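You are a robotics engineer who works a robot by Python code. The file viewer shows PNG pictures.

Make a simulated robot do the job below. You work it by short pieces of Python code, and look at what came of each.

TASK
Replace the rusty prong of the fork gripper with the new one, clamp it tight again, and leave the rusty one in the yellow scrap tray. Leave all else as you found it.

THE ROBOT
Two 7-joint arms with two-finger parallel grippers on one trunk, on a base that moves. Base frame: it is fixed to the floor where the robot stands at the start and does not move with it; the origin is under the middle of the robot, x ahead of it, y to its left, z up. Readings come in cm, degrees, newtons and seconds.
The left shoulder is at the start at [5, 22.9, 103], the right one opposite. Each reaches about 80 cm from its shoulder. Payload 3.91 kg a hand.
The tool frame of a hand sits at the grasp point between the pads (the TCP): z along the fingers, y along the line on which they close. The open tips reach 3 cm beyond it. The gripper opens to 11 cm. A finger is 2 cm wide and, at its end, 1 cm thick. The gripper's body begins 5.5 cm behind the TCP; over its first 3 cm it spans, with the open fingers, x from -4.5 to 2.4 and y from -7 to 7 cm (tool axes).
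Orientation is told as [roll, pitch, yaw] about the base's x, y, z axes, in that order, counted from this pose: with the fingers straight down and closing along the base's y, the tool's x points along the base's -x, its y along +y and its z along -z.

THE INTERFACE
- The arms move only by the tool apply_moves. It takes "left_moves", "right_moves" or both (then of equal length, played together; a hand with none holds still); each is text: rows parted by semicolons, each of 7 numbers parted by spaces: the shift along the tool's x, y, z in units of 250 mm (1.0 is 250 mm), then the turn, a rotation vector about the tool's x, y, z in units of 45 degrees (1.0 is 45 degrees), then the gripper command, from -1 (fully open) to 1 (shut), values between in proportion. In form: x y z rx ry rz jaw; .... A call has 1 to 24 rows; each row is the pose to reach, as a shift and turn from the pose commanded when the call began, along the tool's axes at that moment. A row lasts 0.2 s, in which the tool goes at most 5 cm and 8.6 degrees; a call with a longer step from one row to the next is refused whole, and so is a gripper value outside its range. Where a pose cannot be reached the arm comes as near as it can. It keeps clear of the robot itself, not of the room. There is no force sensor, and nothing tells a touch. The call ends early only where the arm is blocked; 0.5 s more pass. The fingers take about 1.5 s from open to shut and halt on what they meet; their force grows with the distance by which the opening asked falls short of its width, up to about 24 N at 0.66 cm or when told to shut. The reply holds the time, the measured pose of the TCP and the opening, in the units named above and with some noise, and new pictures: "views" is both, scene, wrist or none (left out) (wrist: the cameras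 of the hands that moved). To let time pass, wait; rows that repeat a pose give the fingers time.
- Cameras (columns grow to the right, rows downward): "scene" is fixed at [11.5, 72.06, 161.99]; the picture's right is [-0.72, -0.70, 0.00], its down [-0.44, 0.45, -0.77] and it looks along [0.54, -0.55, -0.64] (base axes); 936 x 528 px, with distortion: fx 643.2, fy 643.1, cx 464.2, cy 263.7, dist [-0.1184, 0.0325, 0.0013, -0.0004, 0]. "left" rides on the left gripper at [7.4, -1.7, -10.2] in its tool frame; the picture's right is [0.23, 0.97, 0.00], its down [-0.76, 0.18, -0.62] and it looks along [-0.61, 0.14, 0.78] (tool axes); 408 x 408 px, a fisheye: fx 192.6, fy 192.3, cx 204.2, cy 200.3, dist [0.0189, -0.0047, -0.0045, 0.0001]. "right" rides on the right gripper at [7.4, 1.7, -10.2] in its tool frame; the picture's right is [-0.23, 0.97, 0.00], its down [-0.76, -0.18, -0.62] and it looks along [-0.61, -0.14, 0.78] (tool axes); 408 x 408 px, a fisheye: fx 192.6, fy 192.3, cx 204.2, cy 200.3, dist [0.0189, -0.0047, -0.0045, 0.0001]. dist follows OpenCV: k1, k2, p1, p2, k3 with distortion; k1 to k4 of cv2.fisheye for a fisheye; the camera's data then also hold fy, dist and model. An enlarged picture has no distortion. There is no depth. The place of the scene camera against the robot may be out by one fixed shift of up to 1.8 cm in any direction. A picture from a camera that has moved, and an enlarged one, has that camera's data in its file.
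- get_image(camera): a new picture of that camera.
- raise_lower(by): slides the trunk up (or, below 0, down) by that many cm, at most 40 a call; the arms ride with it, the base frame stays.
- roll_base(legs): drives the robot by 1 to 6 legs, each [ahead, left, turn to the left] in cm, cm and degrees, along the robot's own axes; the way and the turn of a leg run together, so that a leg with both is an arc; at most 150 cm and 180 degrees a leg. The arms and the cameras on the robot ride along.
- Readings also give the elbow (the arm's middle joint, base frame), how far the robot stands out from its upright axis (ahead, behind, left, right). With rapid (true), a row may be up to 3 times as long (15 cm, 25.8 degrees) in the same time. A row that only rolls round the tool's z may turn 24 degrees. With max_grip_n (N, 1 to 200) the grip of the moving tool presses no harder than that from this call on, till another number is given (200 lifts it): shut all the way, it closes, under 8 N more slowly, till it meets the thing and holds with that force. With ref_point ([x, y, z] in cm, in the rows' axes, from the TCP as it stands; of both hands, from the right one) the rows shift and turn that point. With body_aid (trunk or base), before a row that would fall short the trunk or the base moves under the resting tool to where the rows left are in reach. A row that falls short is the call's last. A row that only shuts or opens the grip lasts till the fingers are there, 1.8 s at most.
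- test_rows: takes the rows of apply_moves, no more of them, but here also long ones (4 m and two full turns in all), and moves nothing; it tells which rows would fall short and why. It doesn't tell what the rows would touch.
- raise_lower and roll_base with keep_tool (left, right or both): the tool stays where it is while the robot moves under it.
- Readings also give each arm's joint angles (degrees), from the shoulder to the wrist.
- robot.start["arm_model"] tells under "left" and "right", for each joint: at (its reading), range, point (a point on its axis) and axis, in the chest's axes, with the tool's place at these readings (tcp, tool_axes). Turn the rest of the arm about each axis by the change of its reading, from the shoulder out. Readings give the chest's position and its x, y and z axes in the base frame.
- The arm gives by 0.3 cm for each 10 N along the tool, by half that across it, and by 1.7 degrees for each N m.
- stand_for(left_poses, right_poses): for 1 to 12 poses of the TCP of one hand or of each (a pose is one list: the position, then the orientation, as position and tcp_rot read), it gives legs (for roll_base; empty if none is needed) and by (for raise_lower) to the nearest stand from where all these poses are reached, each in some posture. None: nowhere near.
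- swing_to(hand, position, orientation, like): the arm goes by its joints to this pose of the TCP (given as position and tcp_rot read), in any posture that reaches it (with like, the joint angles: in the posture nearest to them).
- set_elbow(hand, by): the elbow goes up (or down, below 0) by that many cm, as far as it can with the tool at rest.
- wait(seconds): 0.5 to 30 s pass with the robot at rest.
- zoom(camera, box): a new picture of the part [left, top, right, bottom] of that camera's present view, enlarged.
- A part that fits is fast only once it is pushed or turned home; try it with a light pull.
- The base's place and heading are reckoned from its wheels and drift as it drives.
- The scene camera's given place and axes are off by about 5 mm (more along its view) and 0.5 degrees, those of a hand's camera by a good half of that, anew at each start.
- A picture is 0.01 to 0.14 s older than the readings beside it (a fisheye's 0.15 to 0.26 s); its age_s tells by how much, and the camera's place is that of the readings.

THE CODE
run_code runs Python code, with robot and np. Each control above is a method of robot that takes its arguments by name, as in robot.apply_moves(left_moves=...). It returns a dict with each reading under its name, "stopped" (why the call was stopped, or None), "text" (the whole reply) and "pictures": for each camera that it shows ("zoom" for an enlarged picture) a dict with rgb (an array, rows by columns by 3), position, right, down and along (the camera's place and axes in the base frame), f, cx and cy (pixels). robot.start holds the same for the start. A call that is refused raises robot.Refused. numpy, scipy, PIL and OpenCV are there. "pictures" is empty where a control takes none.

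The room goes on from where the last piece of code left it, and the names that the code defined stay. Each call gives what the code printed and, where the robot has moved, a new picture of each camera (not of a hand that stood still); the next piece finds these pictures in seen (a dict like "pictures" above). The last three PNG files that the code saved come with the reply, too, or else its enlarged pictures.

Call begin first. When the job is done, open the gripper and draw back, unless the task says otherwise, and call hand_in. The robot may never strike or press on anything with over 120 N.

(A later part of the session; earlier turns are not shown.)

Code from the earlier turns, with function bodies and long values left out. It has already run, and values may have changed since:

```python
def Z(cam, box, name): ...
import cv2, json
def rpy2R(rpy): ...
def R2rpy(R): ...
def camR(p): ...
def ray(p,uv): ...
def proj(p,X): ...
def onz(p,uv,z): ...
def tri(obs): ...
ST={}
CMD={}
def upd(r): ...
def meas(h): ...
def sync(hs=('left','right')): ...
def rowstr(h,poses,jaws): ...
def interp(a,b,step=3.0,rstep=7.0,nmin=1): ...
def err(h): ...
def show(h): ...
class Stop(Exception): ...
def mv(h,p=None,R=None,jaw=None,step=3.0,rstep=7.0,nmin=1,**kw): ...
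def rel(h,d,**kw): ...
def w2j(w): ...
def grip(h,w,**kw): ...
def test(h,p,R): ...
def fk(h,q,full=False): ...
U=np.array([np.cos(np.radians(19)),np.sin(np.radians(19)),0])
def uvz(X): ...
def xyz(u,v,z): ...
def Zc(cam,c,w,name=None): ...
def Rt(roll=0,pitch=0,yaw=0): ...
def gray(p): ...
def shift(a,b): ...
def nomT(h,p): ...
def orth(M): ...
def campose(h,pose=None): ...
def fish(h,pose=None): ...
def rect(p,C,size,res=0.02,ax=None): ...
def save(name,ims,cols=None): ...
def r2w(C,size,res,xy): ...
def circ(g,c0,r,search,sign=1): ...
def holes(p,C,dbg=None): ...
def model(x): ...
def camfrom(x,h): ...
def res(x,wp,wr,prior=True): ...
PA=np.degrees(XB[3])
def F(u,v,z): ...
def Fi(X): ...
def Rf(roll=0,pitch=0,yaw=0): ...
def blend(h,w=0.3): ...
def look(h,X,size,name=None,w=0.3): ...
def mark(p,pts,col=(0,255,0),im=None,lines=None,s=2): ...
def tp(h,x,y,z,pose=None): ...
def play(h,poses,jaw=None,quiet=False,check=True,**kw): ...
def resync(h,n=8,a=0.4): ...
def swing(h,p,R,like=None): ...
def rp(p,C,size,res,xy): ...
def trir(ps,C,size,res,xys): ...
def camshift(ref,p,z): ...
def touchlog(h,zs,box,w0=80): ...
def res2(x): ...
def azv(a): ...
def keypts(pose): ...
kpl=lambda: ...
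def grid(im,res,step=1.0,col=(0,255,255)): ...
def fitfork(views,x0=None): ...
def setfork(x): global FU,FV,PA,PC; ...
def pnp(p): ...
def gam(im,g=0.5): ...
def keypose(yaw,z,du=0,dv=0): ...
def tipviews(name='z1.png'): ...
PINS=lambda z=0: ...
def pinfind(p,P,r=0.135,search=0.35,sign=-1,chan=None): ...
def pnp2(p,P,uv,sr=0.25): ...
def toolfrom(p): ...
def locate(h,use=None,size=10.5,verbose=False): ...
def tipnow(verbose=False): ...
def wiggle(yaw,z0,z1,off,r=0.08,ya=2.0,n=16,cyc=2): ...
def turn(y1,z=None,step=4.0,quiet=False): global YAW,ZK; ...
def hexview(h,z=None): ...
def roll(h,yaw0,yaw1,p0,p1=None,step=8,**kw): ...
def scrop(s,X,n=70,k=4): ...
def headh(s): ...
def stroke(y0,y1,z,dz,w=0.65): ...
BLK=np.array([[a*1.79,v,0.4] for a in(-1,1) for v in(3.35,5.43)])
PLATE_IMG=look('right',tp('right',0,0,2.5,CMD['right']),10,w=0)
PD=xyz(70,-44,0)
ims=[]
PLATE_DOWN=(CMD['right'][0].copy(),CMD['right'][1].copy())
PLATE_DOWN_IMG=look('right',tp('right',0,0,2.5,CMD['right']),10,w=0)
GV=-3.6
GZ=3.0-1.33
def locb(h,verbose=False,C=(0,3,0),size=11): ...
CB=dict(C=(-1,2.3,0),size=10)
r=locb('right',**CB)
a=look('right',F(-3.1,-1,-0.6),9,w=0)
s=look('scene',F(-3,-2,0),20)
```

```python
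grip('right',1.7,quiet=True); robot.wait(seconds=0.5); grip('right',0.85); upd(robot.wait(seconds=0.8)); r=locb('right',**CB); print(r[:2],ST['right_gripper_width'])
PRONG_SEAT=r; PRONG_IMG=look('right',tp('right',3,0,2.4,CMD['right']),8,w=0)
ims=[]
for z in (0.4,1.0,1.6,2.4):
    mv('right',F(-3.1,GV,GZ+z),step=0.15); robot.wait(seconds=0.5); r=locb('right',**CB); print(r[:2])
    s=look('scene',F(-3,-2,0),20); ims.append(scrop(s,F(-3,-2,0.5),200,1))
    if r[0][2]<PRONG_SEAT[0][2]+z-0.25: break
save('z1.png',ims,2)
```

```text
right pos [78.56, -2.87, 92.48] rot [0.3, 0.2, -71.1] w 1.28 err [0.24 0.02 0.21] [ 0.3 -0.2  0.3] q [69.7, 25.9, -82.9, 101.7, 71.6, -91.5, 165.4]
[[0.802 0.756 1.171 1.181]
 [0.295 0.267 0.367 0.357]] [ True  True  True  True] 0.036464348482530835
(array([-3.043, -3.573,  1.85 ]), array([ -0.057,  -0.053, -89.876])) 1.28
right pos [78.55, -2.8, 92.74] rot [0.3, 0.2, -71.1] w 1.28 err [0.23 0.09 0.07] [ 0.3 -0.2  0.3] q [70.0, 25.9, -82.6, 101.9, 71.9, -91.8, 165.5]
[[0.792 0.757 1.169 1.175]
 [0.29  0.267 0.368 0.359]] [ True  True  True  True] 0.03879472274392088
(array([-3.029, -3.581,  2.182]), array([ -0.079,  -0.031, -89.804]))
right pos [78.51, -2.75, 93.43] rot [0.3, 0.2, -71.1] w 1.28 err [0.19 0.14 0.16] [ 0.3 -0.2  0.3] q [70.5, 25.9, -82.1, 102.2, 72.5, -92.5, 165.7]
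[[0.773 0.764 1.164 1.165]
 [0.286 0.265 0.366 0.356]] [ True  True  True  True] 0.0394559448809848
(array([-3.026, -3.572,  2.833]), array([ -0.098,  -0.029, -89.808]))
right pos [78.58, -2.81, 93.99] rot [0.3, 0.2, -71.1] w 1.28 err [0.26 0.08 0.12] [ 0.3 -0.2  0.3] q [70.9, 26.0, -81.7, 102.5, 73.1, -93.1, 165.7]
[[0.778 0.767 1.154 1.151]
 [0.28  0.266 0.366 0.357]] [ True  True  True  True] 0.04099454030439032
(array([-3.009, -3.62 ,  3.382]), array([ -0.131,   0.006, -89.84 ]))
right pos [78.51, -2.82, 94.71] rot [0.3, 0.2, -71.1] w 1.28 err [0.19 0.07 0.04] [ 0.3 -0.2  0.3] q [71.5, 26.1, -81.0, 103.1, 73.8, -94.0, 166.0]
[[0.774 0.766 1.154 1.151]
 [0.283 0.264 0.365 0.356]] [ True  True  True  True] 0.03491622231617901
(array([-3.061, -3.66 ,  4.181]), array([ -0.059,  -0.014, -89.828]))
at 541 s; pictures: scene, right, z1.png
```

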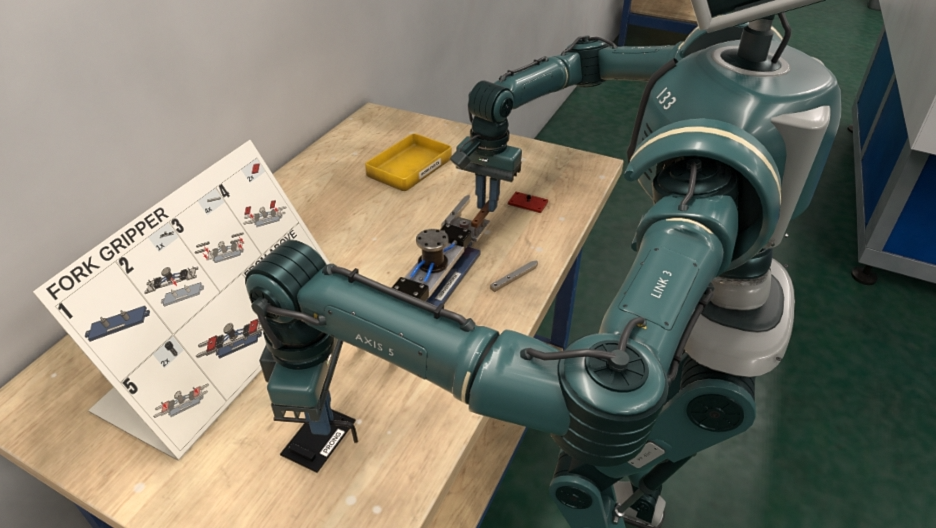

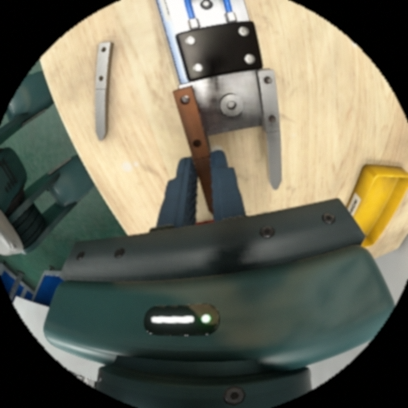

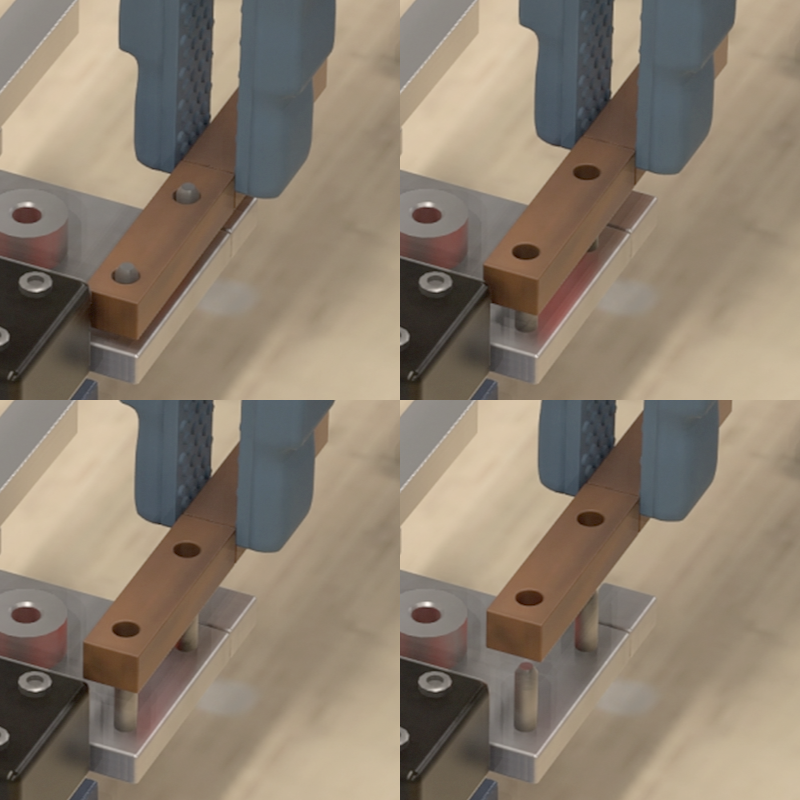

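```python
PRONG_HOVER=look('right',tp('right',3,0,2.4,CMD['right']),8,w=0)
mv('right',F(-3.1,GV,9),step=1.5)
TV=[]; TC=xyz(101,-47,86)
for (u,v,z,ro) in [(88,-42,100,0),(96,-50,99,-12)]:
    mv('right',xyz(u,v,z),Rt(ro,0,-90),step=2); robot.wait(seconds=0.5); TV.append(look('right',TC,26))
print(CMD['right'][1][:,2]@U)
save('z1.png',[grid(rect(p,xyz(101,-47,87),24,0.04),0.04,2) for p in TV])
```

```text
right pos [78.57, -2.78, 99.63] rot [0.3, 0.2, -71.1] w 1.28 err [0.25 0.11 0.03] [ 0.3 -0.2  0.3] q [75.6, 25.9, -77.0, 104.5, 78.8, -99.2, 167.2]
right pos [96.95, -11.0, 100.07] rot [0.3, 0.3, -71.1] w 1.28 err [0.07 0.06 0.07] [ 0.4 -0.2 -0.1] q [79.3, 31.6, -74.9, 72.3, 78.5, -95.9, 129.9]
Traceback (most recent call last):
  File "code74", line 6, in <module>
    mv('right',xyz(u,v,z),Rt(ro,0,-90),step=2); robot.wait(seconds=0.5); TV.append(look('right',TC,26))
    ~~^^^^^^^^^^^^^^^^^^^^^^^^^^^^^^^^^^^^^^^^
  File "code8", line 43, in mv
    return play(h,interp(CMD[h],(p,R),step,rstep,nmin),jaw,**kw)
  File "code19", line 8, in play
    if 'every row is in reach' not in t: raise Stop('TEST: '+t)
                                         ^^^^^^^^^^^^^^^^^^^^^^
Stop: TEST: right hand would fall short: row 5, 6 (row 5: the arm is stretched; short by 0.6 cm and 1.0 degrees; no clear posture reaches the last pose from here; it does with the base 10.0 cm ahead and 0.0 to the left; it does with the tool turned by [10.0, -28.0, 0.0] degrees about the base axes; with body_aid the robot looks for a place from which the rows are in reach)
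at 546 s; pictures: scene, right, 1036_zoom.png, 1042_zoom.png
```

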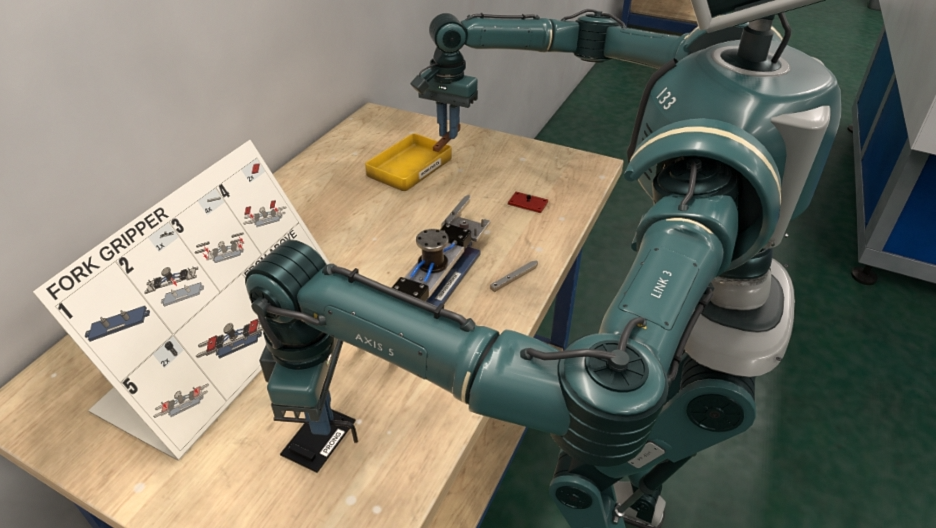

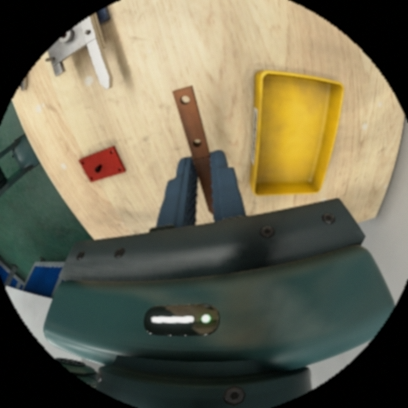

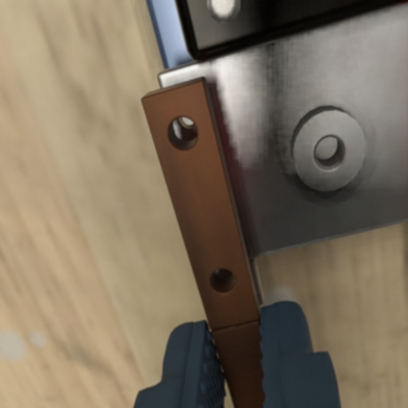

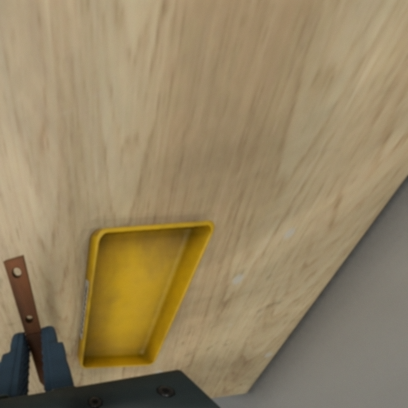

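```python
mv('right',xyz(98,-46,98),Rt(15,0,-90),step=2); robot.wait(seconds=0.5); TV.append(look('right',TC,22))
print(CMD['right'][1][:,2]@U)
save('z1.png',[grid(rect(p,xyz(101,-47,87),24,0.04),0.04,2) for p in TV])
for u in (98.5,99.5,100.5):
    R=Rt(15,0,-90); print(u,test('right',xyz(u,-47,85)-R[:,2]*2.9,R))
```

```text
right pos [107.95, -11.43, 97.94] rot [15.2, 0.0, -70.7] w 1.28 err [ 0.31  0.16 -0.06] [ 0.1 -0.2  0.3] q [79.1, 25.1, -74.8, 49.6, 69.6, -77.6, 114.2]
0.25881904510252074
98.5 every row is in reach
99.5 every row is in reach
100.5 every row is in reach
at 548 s; pictures: scene, right, z1.png
```

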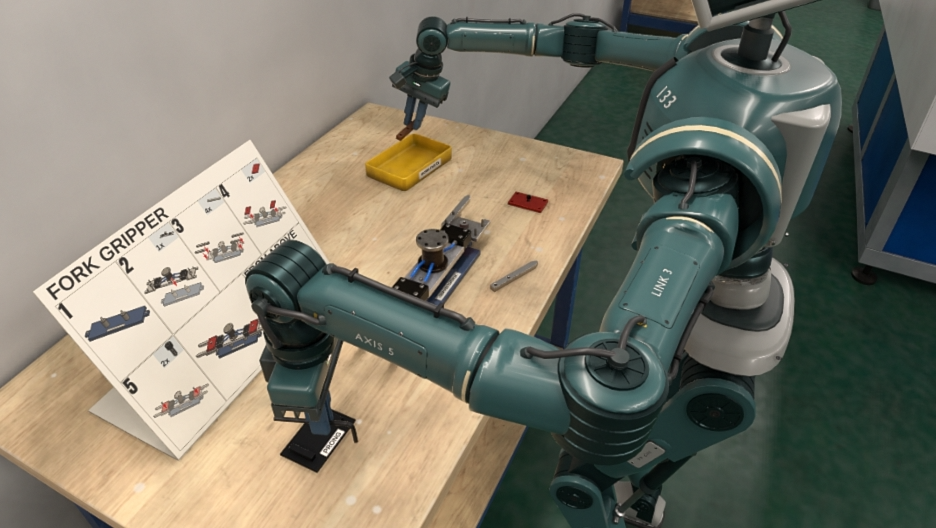

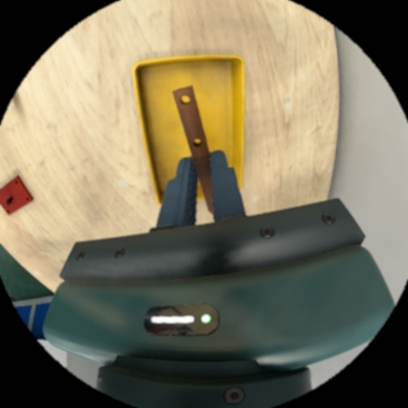

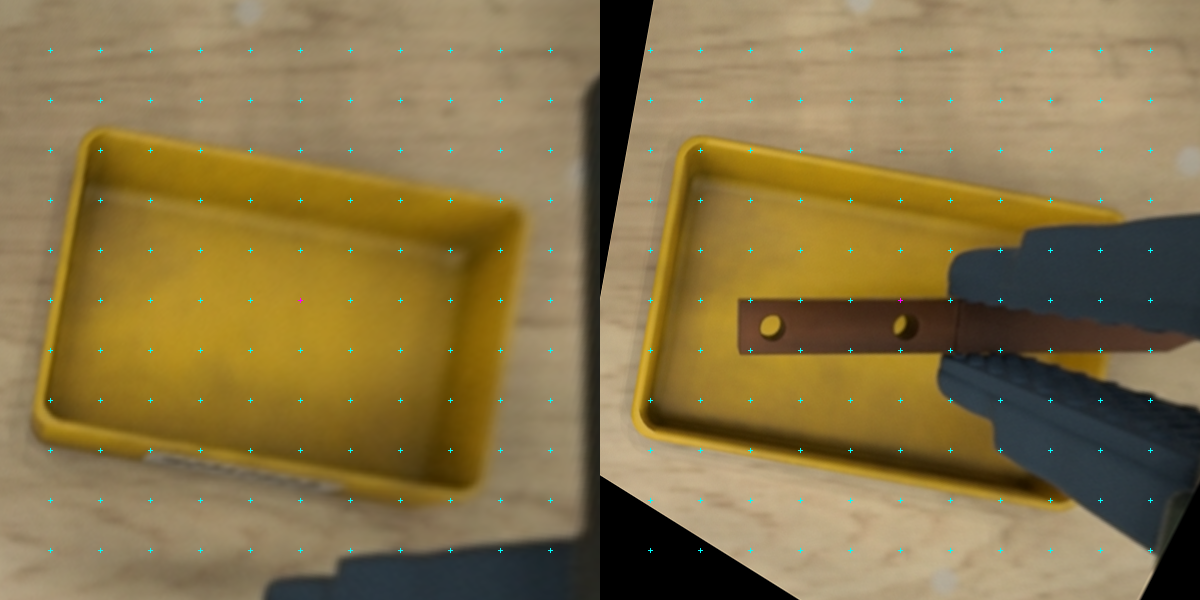

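```python
Rtr=Rt(11,0,-100); PT=xyz(99.0,-46.6,84.3)-Rtr[:,2]*3.4
mv('right',PT+[0,0,6],Rtr,step=2)
mv('right',PT+[0,0,0.8],step=1); robot.wait(seconds=0.5)
print(PT)
for dz in (0.5,0.3,0.1,-0.1,-0.3):
    mv('right',PT+[0,0,dz],quiet=True); upd(robot.wait(seconds=0.5)); e=err('right')[0][2]; print(dz,ST['right_position'][2],round(e,2))
    if e>0.22: break
s=Zc('scene',(408,158),156); save('z1.png',[s])
```

```text
right pos [108.33, -11.7, 93.65] rot [11.1, 0.0, -81.0] w 1.28 err [0.19 0.23 0.01] [ 0.  -0.1  0. ] q [76.7, 18.6, -74.7, 36.9, 68.4, -76.6, 118.8]
right pos [108.25, -11.67, 88.54] rot [11.1, 0.1, -80.8] w 1.28 err [0.11 0.26 0.1 ] [ 0.1 -0.1  0.2] q [72.7, 14.8, -73.9, 28.9, 67.2, -70.6, 115.1]
[108.137 -11.931  87.638]
0.5 88.07 -0.07
0.3 88.09 0.15
0.1 88.09 0.35
at 554 s; pictures: scene, right, z1.png
```

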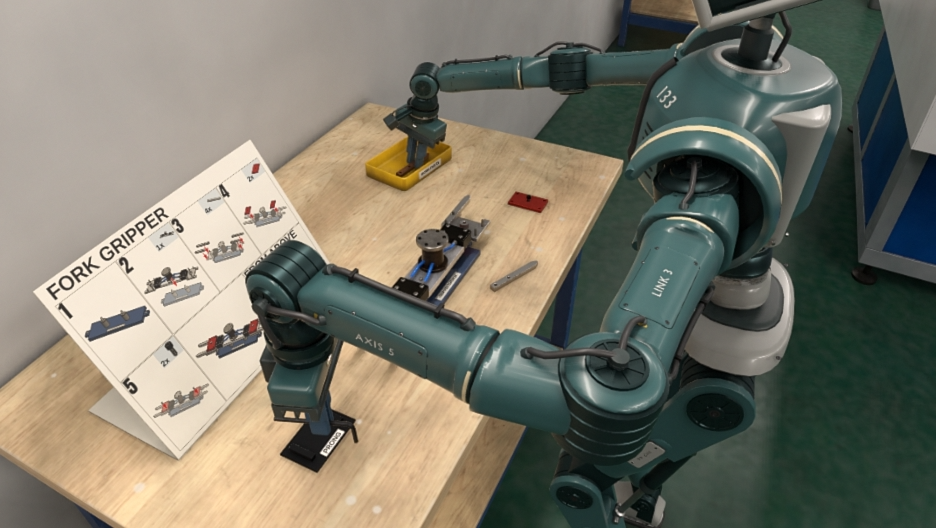

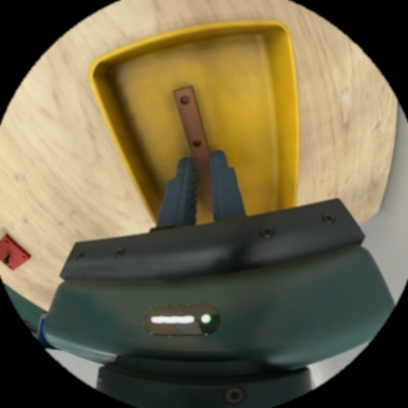

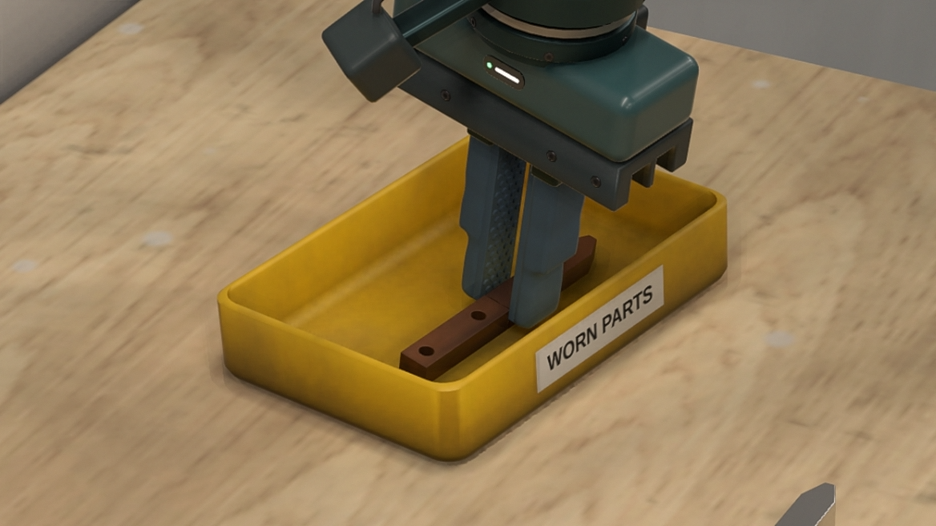

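```python
mv('right',PT+[0,0,0.38],quiet=True); grip('right',2.3); robot.wait(seconds=0.7)
rel('right',-Rtr[:,2]*9,step=1.5)
mv('right',xyz(76,-48,108),Rt(0,0,-80))
q=np.array(ST['right_joint angles']); like=q.copy(); like[4]-=180; like[5]*=-1; like[6]-=180; print(like)
swing('right',xyz(76,-48,108),Rt(0,0,-80),like)
s=Zc('scene',(408,158),156); save('z1.png',[s])
```

```text
right pos [108.18, -11.74, 88.11] rot [11.1, 0.1, -80.8] w 2.28 err [0.04 0.19 0.09] [ 0.1 -0.1  0.2] q [72.4, 14.5, -73.7, 28.3, 67.0, -70.3, 114.8]
right pos [106.54, -12.25, 96.92] rot [11.1, 0.1, -80.8] w 2.28 err [ 0.1  -0.05  0.07] [ 0.1 -0.1  0.2] q [79.2, 25.1, -76.6, 50.3, 70.5, -81.3, 125.2]
right pos [87.53, -20.56, 107.89] rot [0.3, 0.1, -60.9] w 2.28 err [ 0.04  0.08 -0.11] [ 0.2 -0.2  0.1] q [82.4, 54.9, -69.8, 105.9, 89.4, -104.2, 131.0]
[ 82.4  54.9 -69.8 105.9 -90.6 104.2 -49. ]
right pos [87.53, -20.67, 108.07] rot [0.1, 0.1, -61.3] w 2.28 err [ 0.04 -0.03  0.07] [ 0.1 -0.  -0.3] q [82.0, 54.5, -68.3, 105.9, -90.3, 105.6, -48.5]
None
at 565 s; pictures: scene, right, z1.png
```

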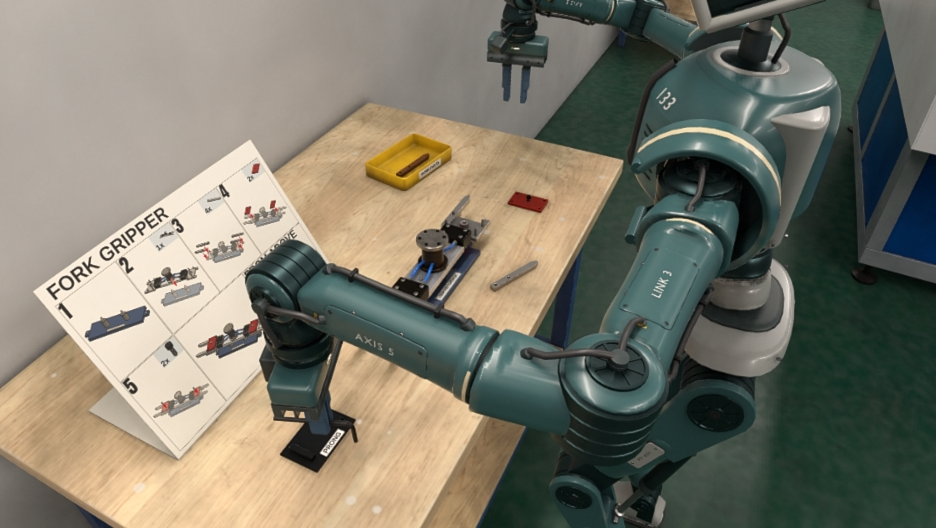

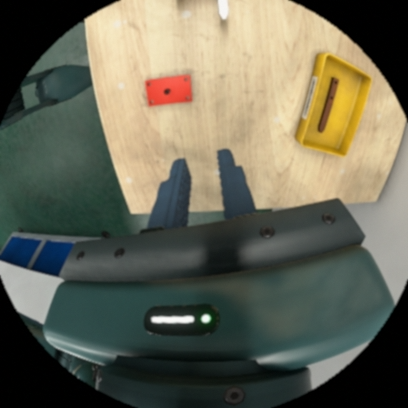

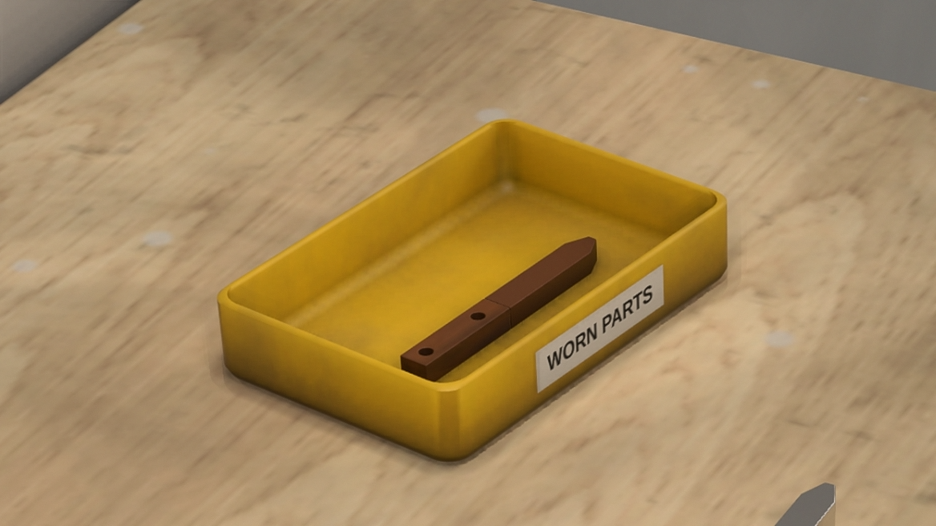

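```python
NPH2=xyz(64.7,-18.6,85.05)
mv('right',xyz(66,-32,104),Rt(0,0,-100))
mv('right',xyz(63.9,-20.4,94),Rt(0,0,-115),jaw=w2j(2.4)); robot.wait(seconds=0.5)
p=look('right',NPH2,13,w=0)
save('z1.png',[grid(rect(p,NPH2,13,0.02),0.02)])
```

```text
right pos [72.88, -8.82, 103.82] rot [0.0, 0.1, -81.0] w 2.28 err [ 0.06 -0.05 -0.18] [0.1 0.  0. ] q [81.6, 35.7, -77.0, 123.5, -91.3, 100.3, 7.8]
right pos [66.97, 1.47, 93.87] rot [-0.1, 0.0, -96.0] w 2.4 err [-0.09 -0.05 -0.13] [0.  0.1 0. ] q [71.9, 13.7, -88.1, 110.8, -107.1, 93.9, 32.1]
at 569 s; pictures: scene, right, z1.png
```

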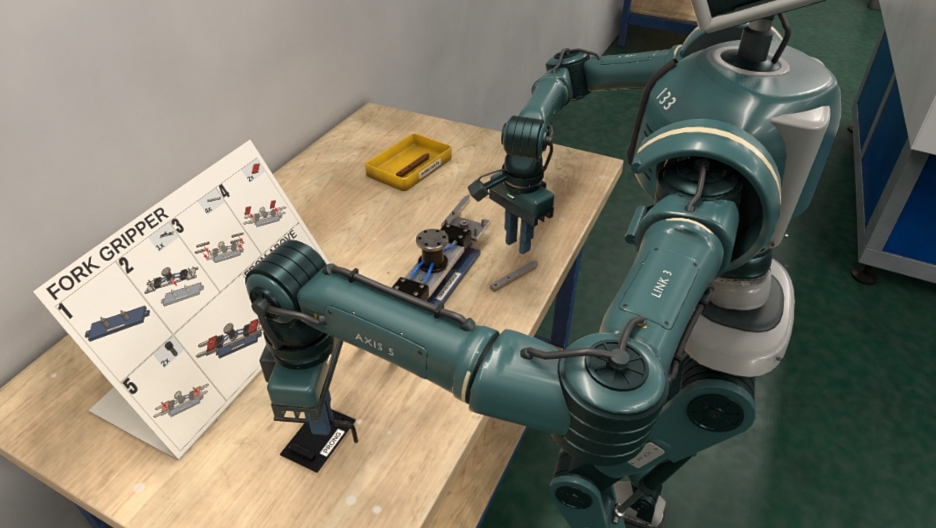

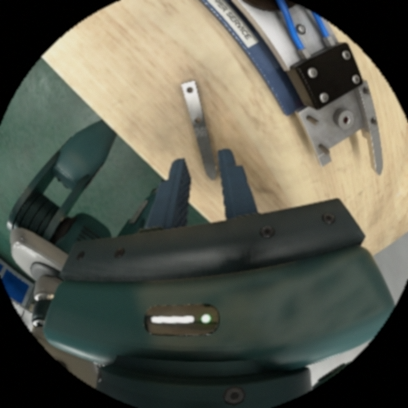

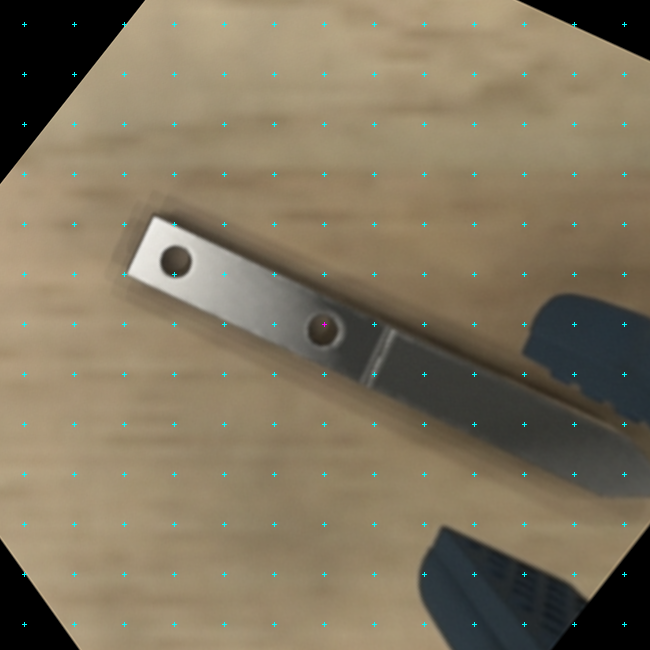

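```python
Rn=Rt(0,0,65.2-180)
mv('right',xyz(63.75,-20.39,89),Rn,step=1.5)
mv('right',xyz(63.75,-20.39,87.5),Rn,step=0.5); robot.wait(seconds=0.5)
grip('right',1.7,quiet=True); robot.wait(seconds=0.5); grip('right',0.8); upd(robot.wait(seconds=0.8))
rel('right',[0,0,1],step=0.3); rel('right',[0,0,3],step=1); robot.wait(seconds=0.5)
a=look('right',tp('right',3,0,2.4,CMD['right']),8,w=0)
def intool(p,z,C=(3,0),size=7,res=0.0125):
    pos,R=toolfrom(p); return rect(p,pos+R@np.array([C[0],C[1],z]),size,res,(R[:,1],-R[:,0]))
save('z1.png',[grid(gam(intool(x,2.43),0.7),0.0125) for x in (PRONG_IMG,PRONG_HOVER,a)])
```

```text
right pos [66.91, 1.34, 88.97] rot [-0.1, 0.0, -95.9] w 2.4 err [-0.01 -0.14 -0.03] [ 0.   0.1 -0.1] q [67.7, 13.9, -92.6, 108.0, -112.9, 89.1, 30.5]
right pos [67.01, 1.48, 87.54] rot [-0.1, 0.1, -95.9] w 2.4 err [0.09 0.   0.04] [ 0.1  0.1 -0.1] q [66.4, 13.8, -93.8, 106.7, -114.5, 87.6, 30.0]
right pos [67.0, 1.49, 87.56] rot [-0.1, 0.1, -95.9] w 1.28 err [0.08 0.01 0.06] [ 0.1  0.1 -0.1] q [66.4, 13.8, -93.8, 106.7, -114.5, 87.6, 30.0]
right pos [66.94, 1.38, 88.55] rot [-0.1, 0.1, -95.9] w 1.28 err [ 0.02 -0.1   0.05] [ 0.1  0.1 -0.1] q [67.2, 13.8, -93.0, 107.6, -113.5, 88.6, 30.4]
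right pos [66.92, 1.54, 91.56] rot [-0.1, 0.1, -95.9] w 1.28 err [0.   0.06 0.06] [ 0.1  0.1 -0.1] q [69.8, 13.9, -90.3, 109.7, -110.1, 91.5, 31.4]
at 578 s; pictures: scene, right, z1.png
```

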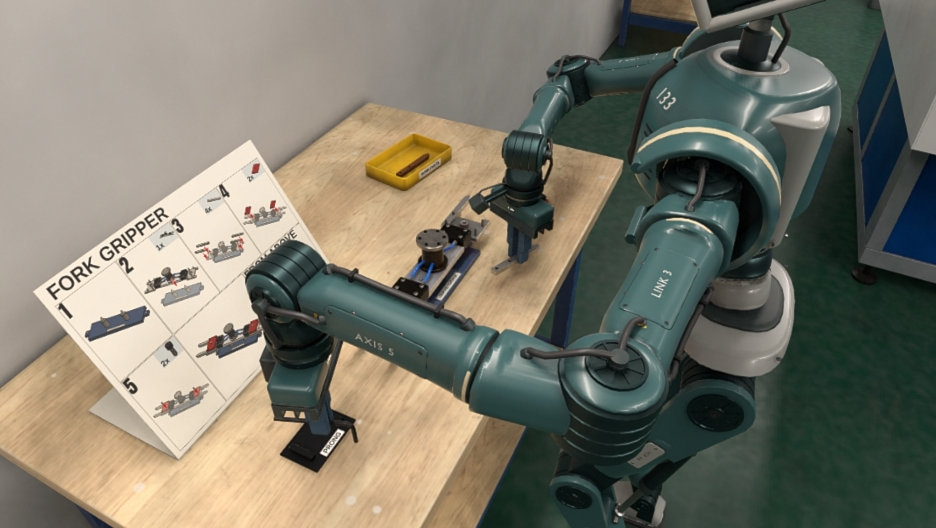

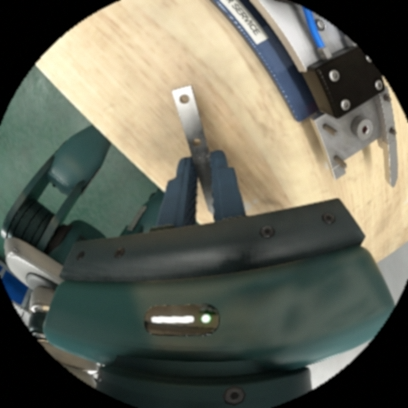

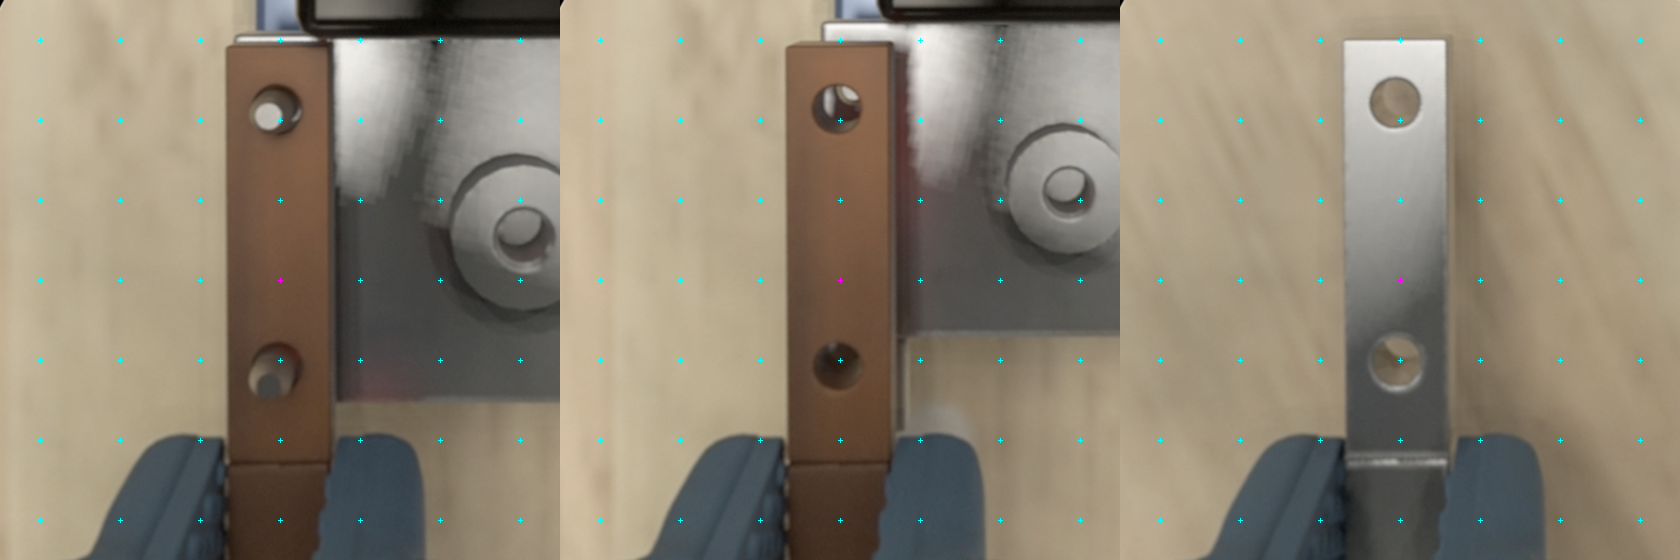

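```python
rel('right',[0,0,7])
mv('right',F(-3.1,GV,8),Rf(0,0,-90),step=2)
TGT=np.array([-3.01,-3.66]); cmd=np.array([-3.1,GV-0.08])
def locb(h,verbose=False,C=(0,3,0),size=11):
    p=look(h,F(*C),size,w=0); P=np.array([F(*x) for x in BLK]); uv,sc=pinfind(p,P,r=0.34,search=0.3)
    ok=(sc[:,0]>0.5)&(abs(sc[:,1]-0.32)<0.09)
    if ok.sum()<3: raise Stop('block not seen '+str(sc))
    e=pnp2(p,P[ok],uv[ok],sr=0.2)
    if verbose or e>0.05: print(sc.T,ok,e)
    pos,R=toolfrom(p); return Fi(pos),R2rpy(R)-[0,0,PA],p
mv('right',F(*cmd,GZ+2.0),step=1); robot.wait(seconds=0.5)
for i in range(5):
    r=locb('right',**CB); d=TGT-r[0][:2]; print(r[:2],d)
    if np.abs(d).max()<0.045: break
    cmd+=d*0.7; mv('right',F(*cmd,GZ+2.0),quiet=True,check=False); robot.wait(seconds=0.5)
a=look('right',tp('right',3,0,2.4,CMD['right']),8,w=0); s=look('scene',F(-3,-2,0),20)
save('z1.png',[grid(gam(intool(a,2.43),0.7),0.0125),scrop(s,F(-3,-1,0.5),140,2)])
```

```text
right pos [66.91, 1.5, 98.52] rot [-0.1, 0.1, -95.9] w 1.28 err [-0.01  0.02  0.02] [ 0.1  0.1 -0.1] q [76.0, 13.2, -83.5, 112.7, -101.3, 98.0, 33.7]
right pos [78.2, -3.02, 98.59] rot [0.1, -0.1, -71.6] w 1.28 err [-0.12 -0.13 -0.01] [-0.1 -0.1 -0.2] q [78.6, 26.5, -82.7, 104.7, -99.3, 94.6, -11.4]
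right pos [78.28, -2.96, 94.34] rot [0.0, 0.0, -71.7] w 1.28 err [-0.06  0.01  0.07] [ 0.   0.  -0.3] q [74.7, 26.5, -85.7, 103.3, -103.9, 90.6, -12.3]
(array([-3.354, -3.695,  3.694]), array([ -0.008,  -0.049, -90.397])) [0.344 0.035]
(array([-3.008, -3.593,  3.592]), array([ -0.2  ,   0.023, -90.273])) [-0.002 -0.067]
(array([-2.965, -3.695,  3.637]), array([ -0.179,   0.015, -90.342])) [-0.045  0.035]
(array([-3.057, -3.745,  3.618]), array([ -0.2  ,   0.006, -90.33 ])) [0.047 0.085]
(array([-3.068, -3.738,  3.625]), array([ -0.151,  -0.024, -90.378])) [0.058 0.078]
at 588 s; pictures: scene, right, z1.png
```

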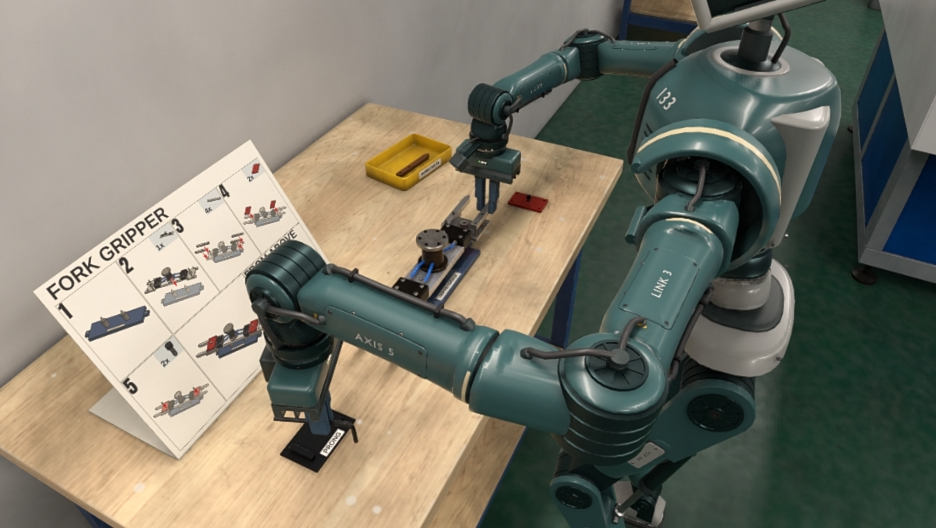

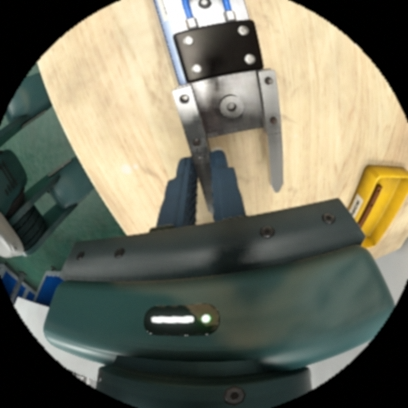

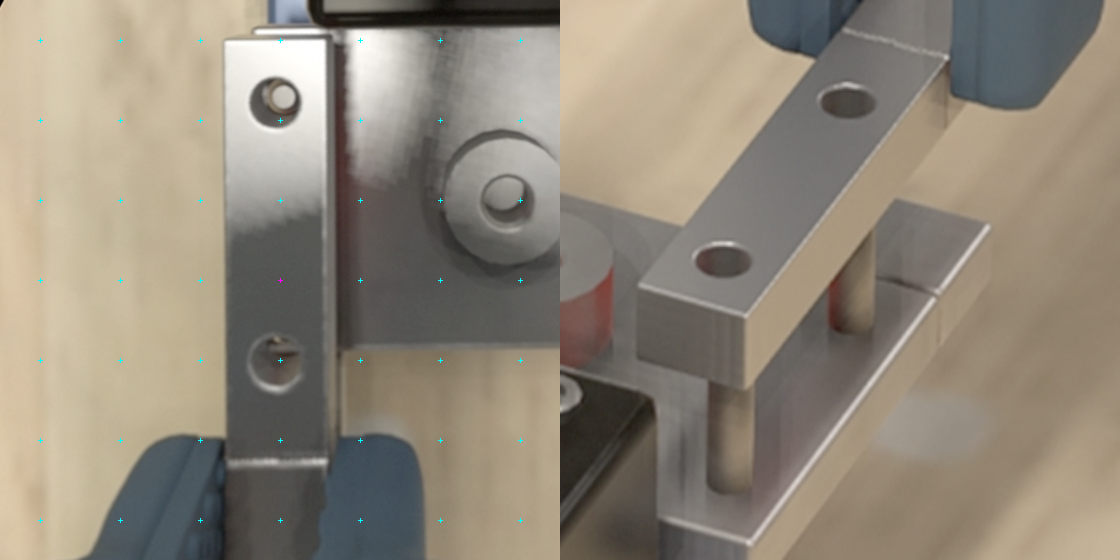

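```python
Rp=Rf(0,0,-89.6); cmd+=[-0.03,-0.03]
mv('right',F(*cmd,GZ+1.95),Rp,quiet=True); robot.wait(seconds=0.5); r=locb('right',**CB); print(r[:2])
z0=r[0][2]-1.95
for dz in (1.7,1.45,1.15,0.8):
    mv('right',F(*cmd,GZ+dz),Rp,quiet=True,nmin=2); robot.wait(seconds=0.5); r=locb('right',**CB); lag=r[0][2]-(z0+dz); print(dz,r[:2],round(lag,2))
    if lag>0.17: break
a=look('right',tp('right',3,0,2.4,CMD['right']),8,w=0); s=look('scene',F(-3,-2,0),20)
save('z1.png',[grid(gam(intool(a,2.43),0.7),0.0125),scrop(s,F(-3,-1,0.5),140,2)])
```

```text
(array([-3.015, -3.605,  3.657]), array([ -0.136,  -0.009, -89.861]))
1.7 (array([-3.047, -3.725,  3.329]), array([ -0.115,  -0.038, -89.885])) -0.08
1.45 (array([-2.996, -3.644,  3.165]), array([ -0.153,  -0.013, -89.815])) 0.01
1.15 (array([-3.025, -3.657,  2.769]), array([ -0.132,  -0.027, -89.911])) -0.09
0.8 (array([-3.028, -3.648,  2.452]), array([ -0.124,  -0.056, -89.938])) -0.05
at 593 s; pictures: scene, right, z1.png
```

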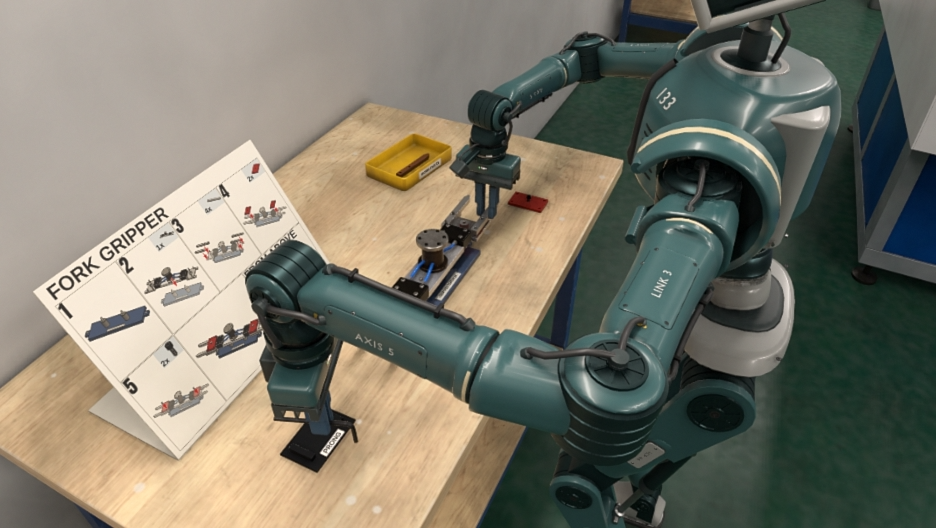

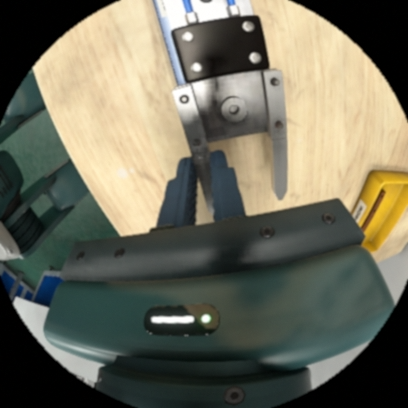

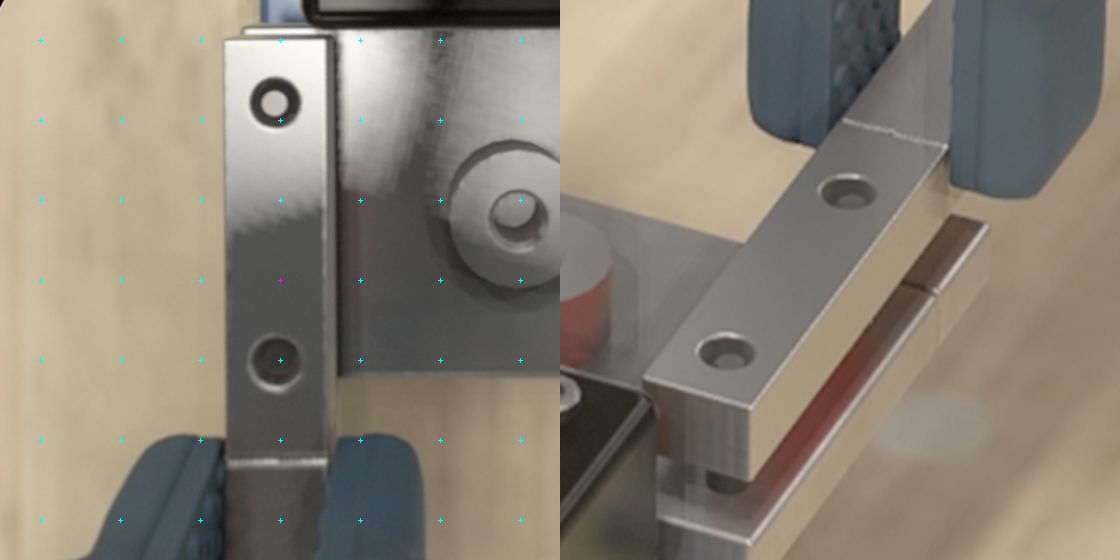

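```python
for dz in (0.45,0.2,0.05,-0.1,-0.22):
    mv('right',F(*cmd,GZ+dz),Rp,quiet=True,nmin=2); robot.wait(seconds=0.5); r=locb('right',**CB); lag=r[0][2]-(z0-0.05+dz); print(dz,r[:2],round(lag,2))
    if lag>0.12: break
mv('right',F(*cmd,GZ+dz+0.08),Rp,quiet=True)
grip('right',2.4); robot.wait(seconds=0.7)
mv('right',F(*cmd,7),Rp,step=1); robot.wait(seconds=0.5)
r=locb('right',**CB); s=look('scene',F(0,-1,0),20)
save('z1.png',[s])
```

```text
[[0.773 0.745 1.172 1.181]
 [0.294 0.29  0.373 0.364]] [ True  True  True  True] 0.05211923304976467
0.45 (array([-3.026, -3.646,  1.991]), array([ -0.174,  -0.024, -90.014])) -0.12
0.2 (array([-3.033, -3.644,  1.786]), array([ -0.154,  -0.043, -90.047])) -0.07
0.05 (array([-3.028, -3.651,  1.789]), array([ -0.163,  -0.041, -89.921])) 0.08
-0.1 (array([-3.03 , -3.645,  1.738]), array([ -0.14 ,  -0.042, -89.921])) 0.18
right pos [78.59, -2.82, 92.14] rot [0.0, 0.1, -71.1] w 2.38 err [ 0.04 -0.02 -0.11] [ 0.1  0.  -0.1] q [72.9, 26.1, -87.0, 101.4, -105.9, 88.4, -13.9]
right pos [78.43, -2.82, 97.54] rot [0.1, 0.1, -71.1] w 2.38 err [-0.12 -0.02 -0.06] [ 0.1 -0.1 -0.1] q [77.7, 26.4, -83.3, 103.7, -100.5, 93.6, -12.7]
at 601 s; pictures: scene, right, z1.png
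```

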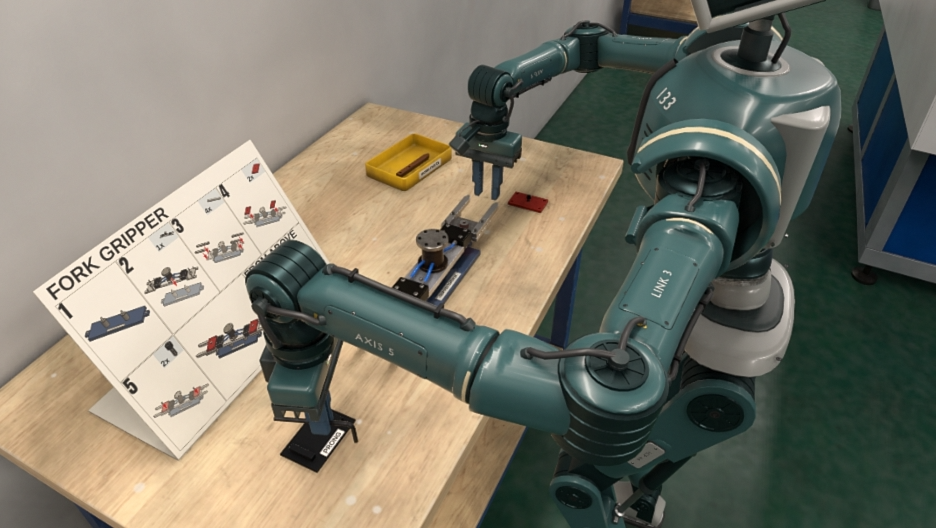

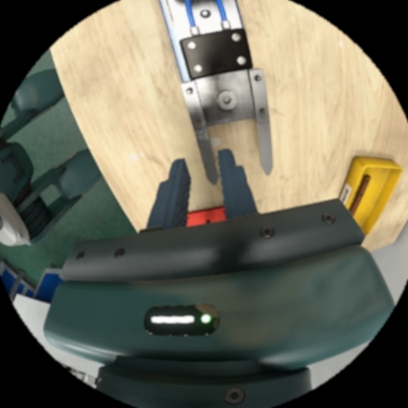

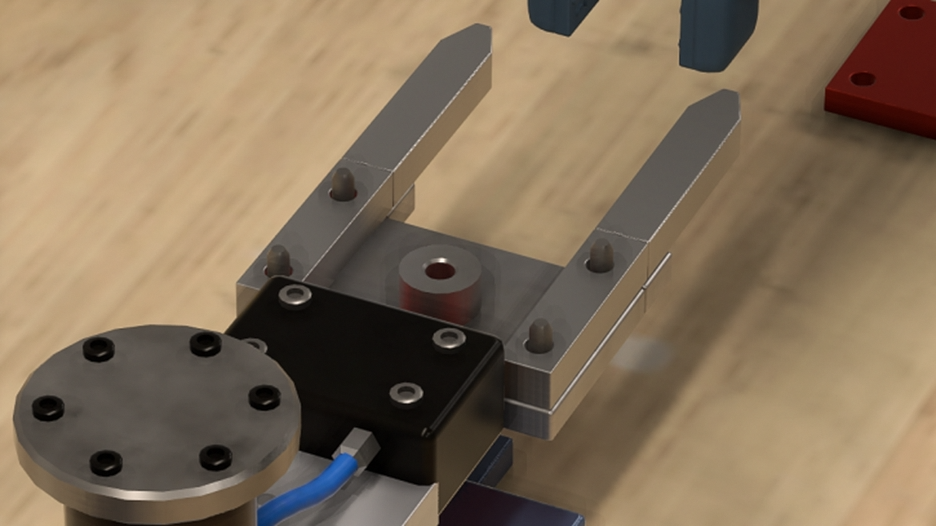

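```python
mv('right',PD+[0,0,98],PLATE_DOWN[1],jaw=w2j(9.0),step=2)
mv('right',PD+[0,0,89.2],step=1.5); robot.wait(seconds=0.6)
a0=look('right',tp('right',0,0,4.4,CMD['right']),10,w=0)
mv('right',PD+[0,0,87.3],step=0.5); robot.wait(seconds=0.5)
a=look('right',tp('right',0,0,2.5,CMD['right']),10,w=0)
save('z1.png',[grid(gam(intool(x,2.40,(0,0),10,0.02),0.6),0.02) for x in (PLATE_IMG,PLATE_DOWN_IMG,a)])
```

```text
right pos [80.36, -18.78, 97.99] rot [0.2, 0.2, -71.1] w 9.06 err [-0.15  0.03 -0.01] [ 0.3 -0.1  0.3] q [75.1, 57.1, -80.4, 120.9, -98.5, 91.2, -26.0]
right pos [80.56, -18.96, 89.18] rot [0.1, 0.2, -71.1] w 9.06 err [ 0.05 -0.15 -0.02] [ 0.2 -0.   0.3] q [66.8, 55.2, -87.2, 115.6, -109.1, 81.0, -27.4]
right pos [80.6, -18.86, 87.32] rot [0.2, 0.2, -71.2] w 9.06 err [ 0.09 -0.05  0.02] [ 0.3 -0.1  0.2] q [64.9, 54.4, -88.1, 114.1, -111.2, 79.0, -27.5]
at 608 s; pictures: scene, right, z1.png
```

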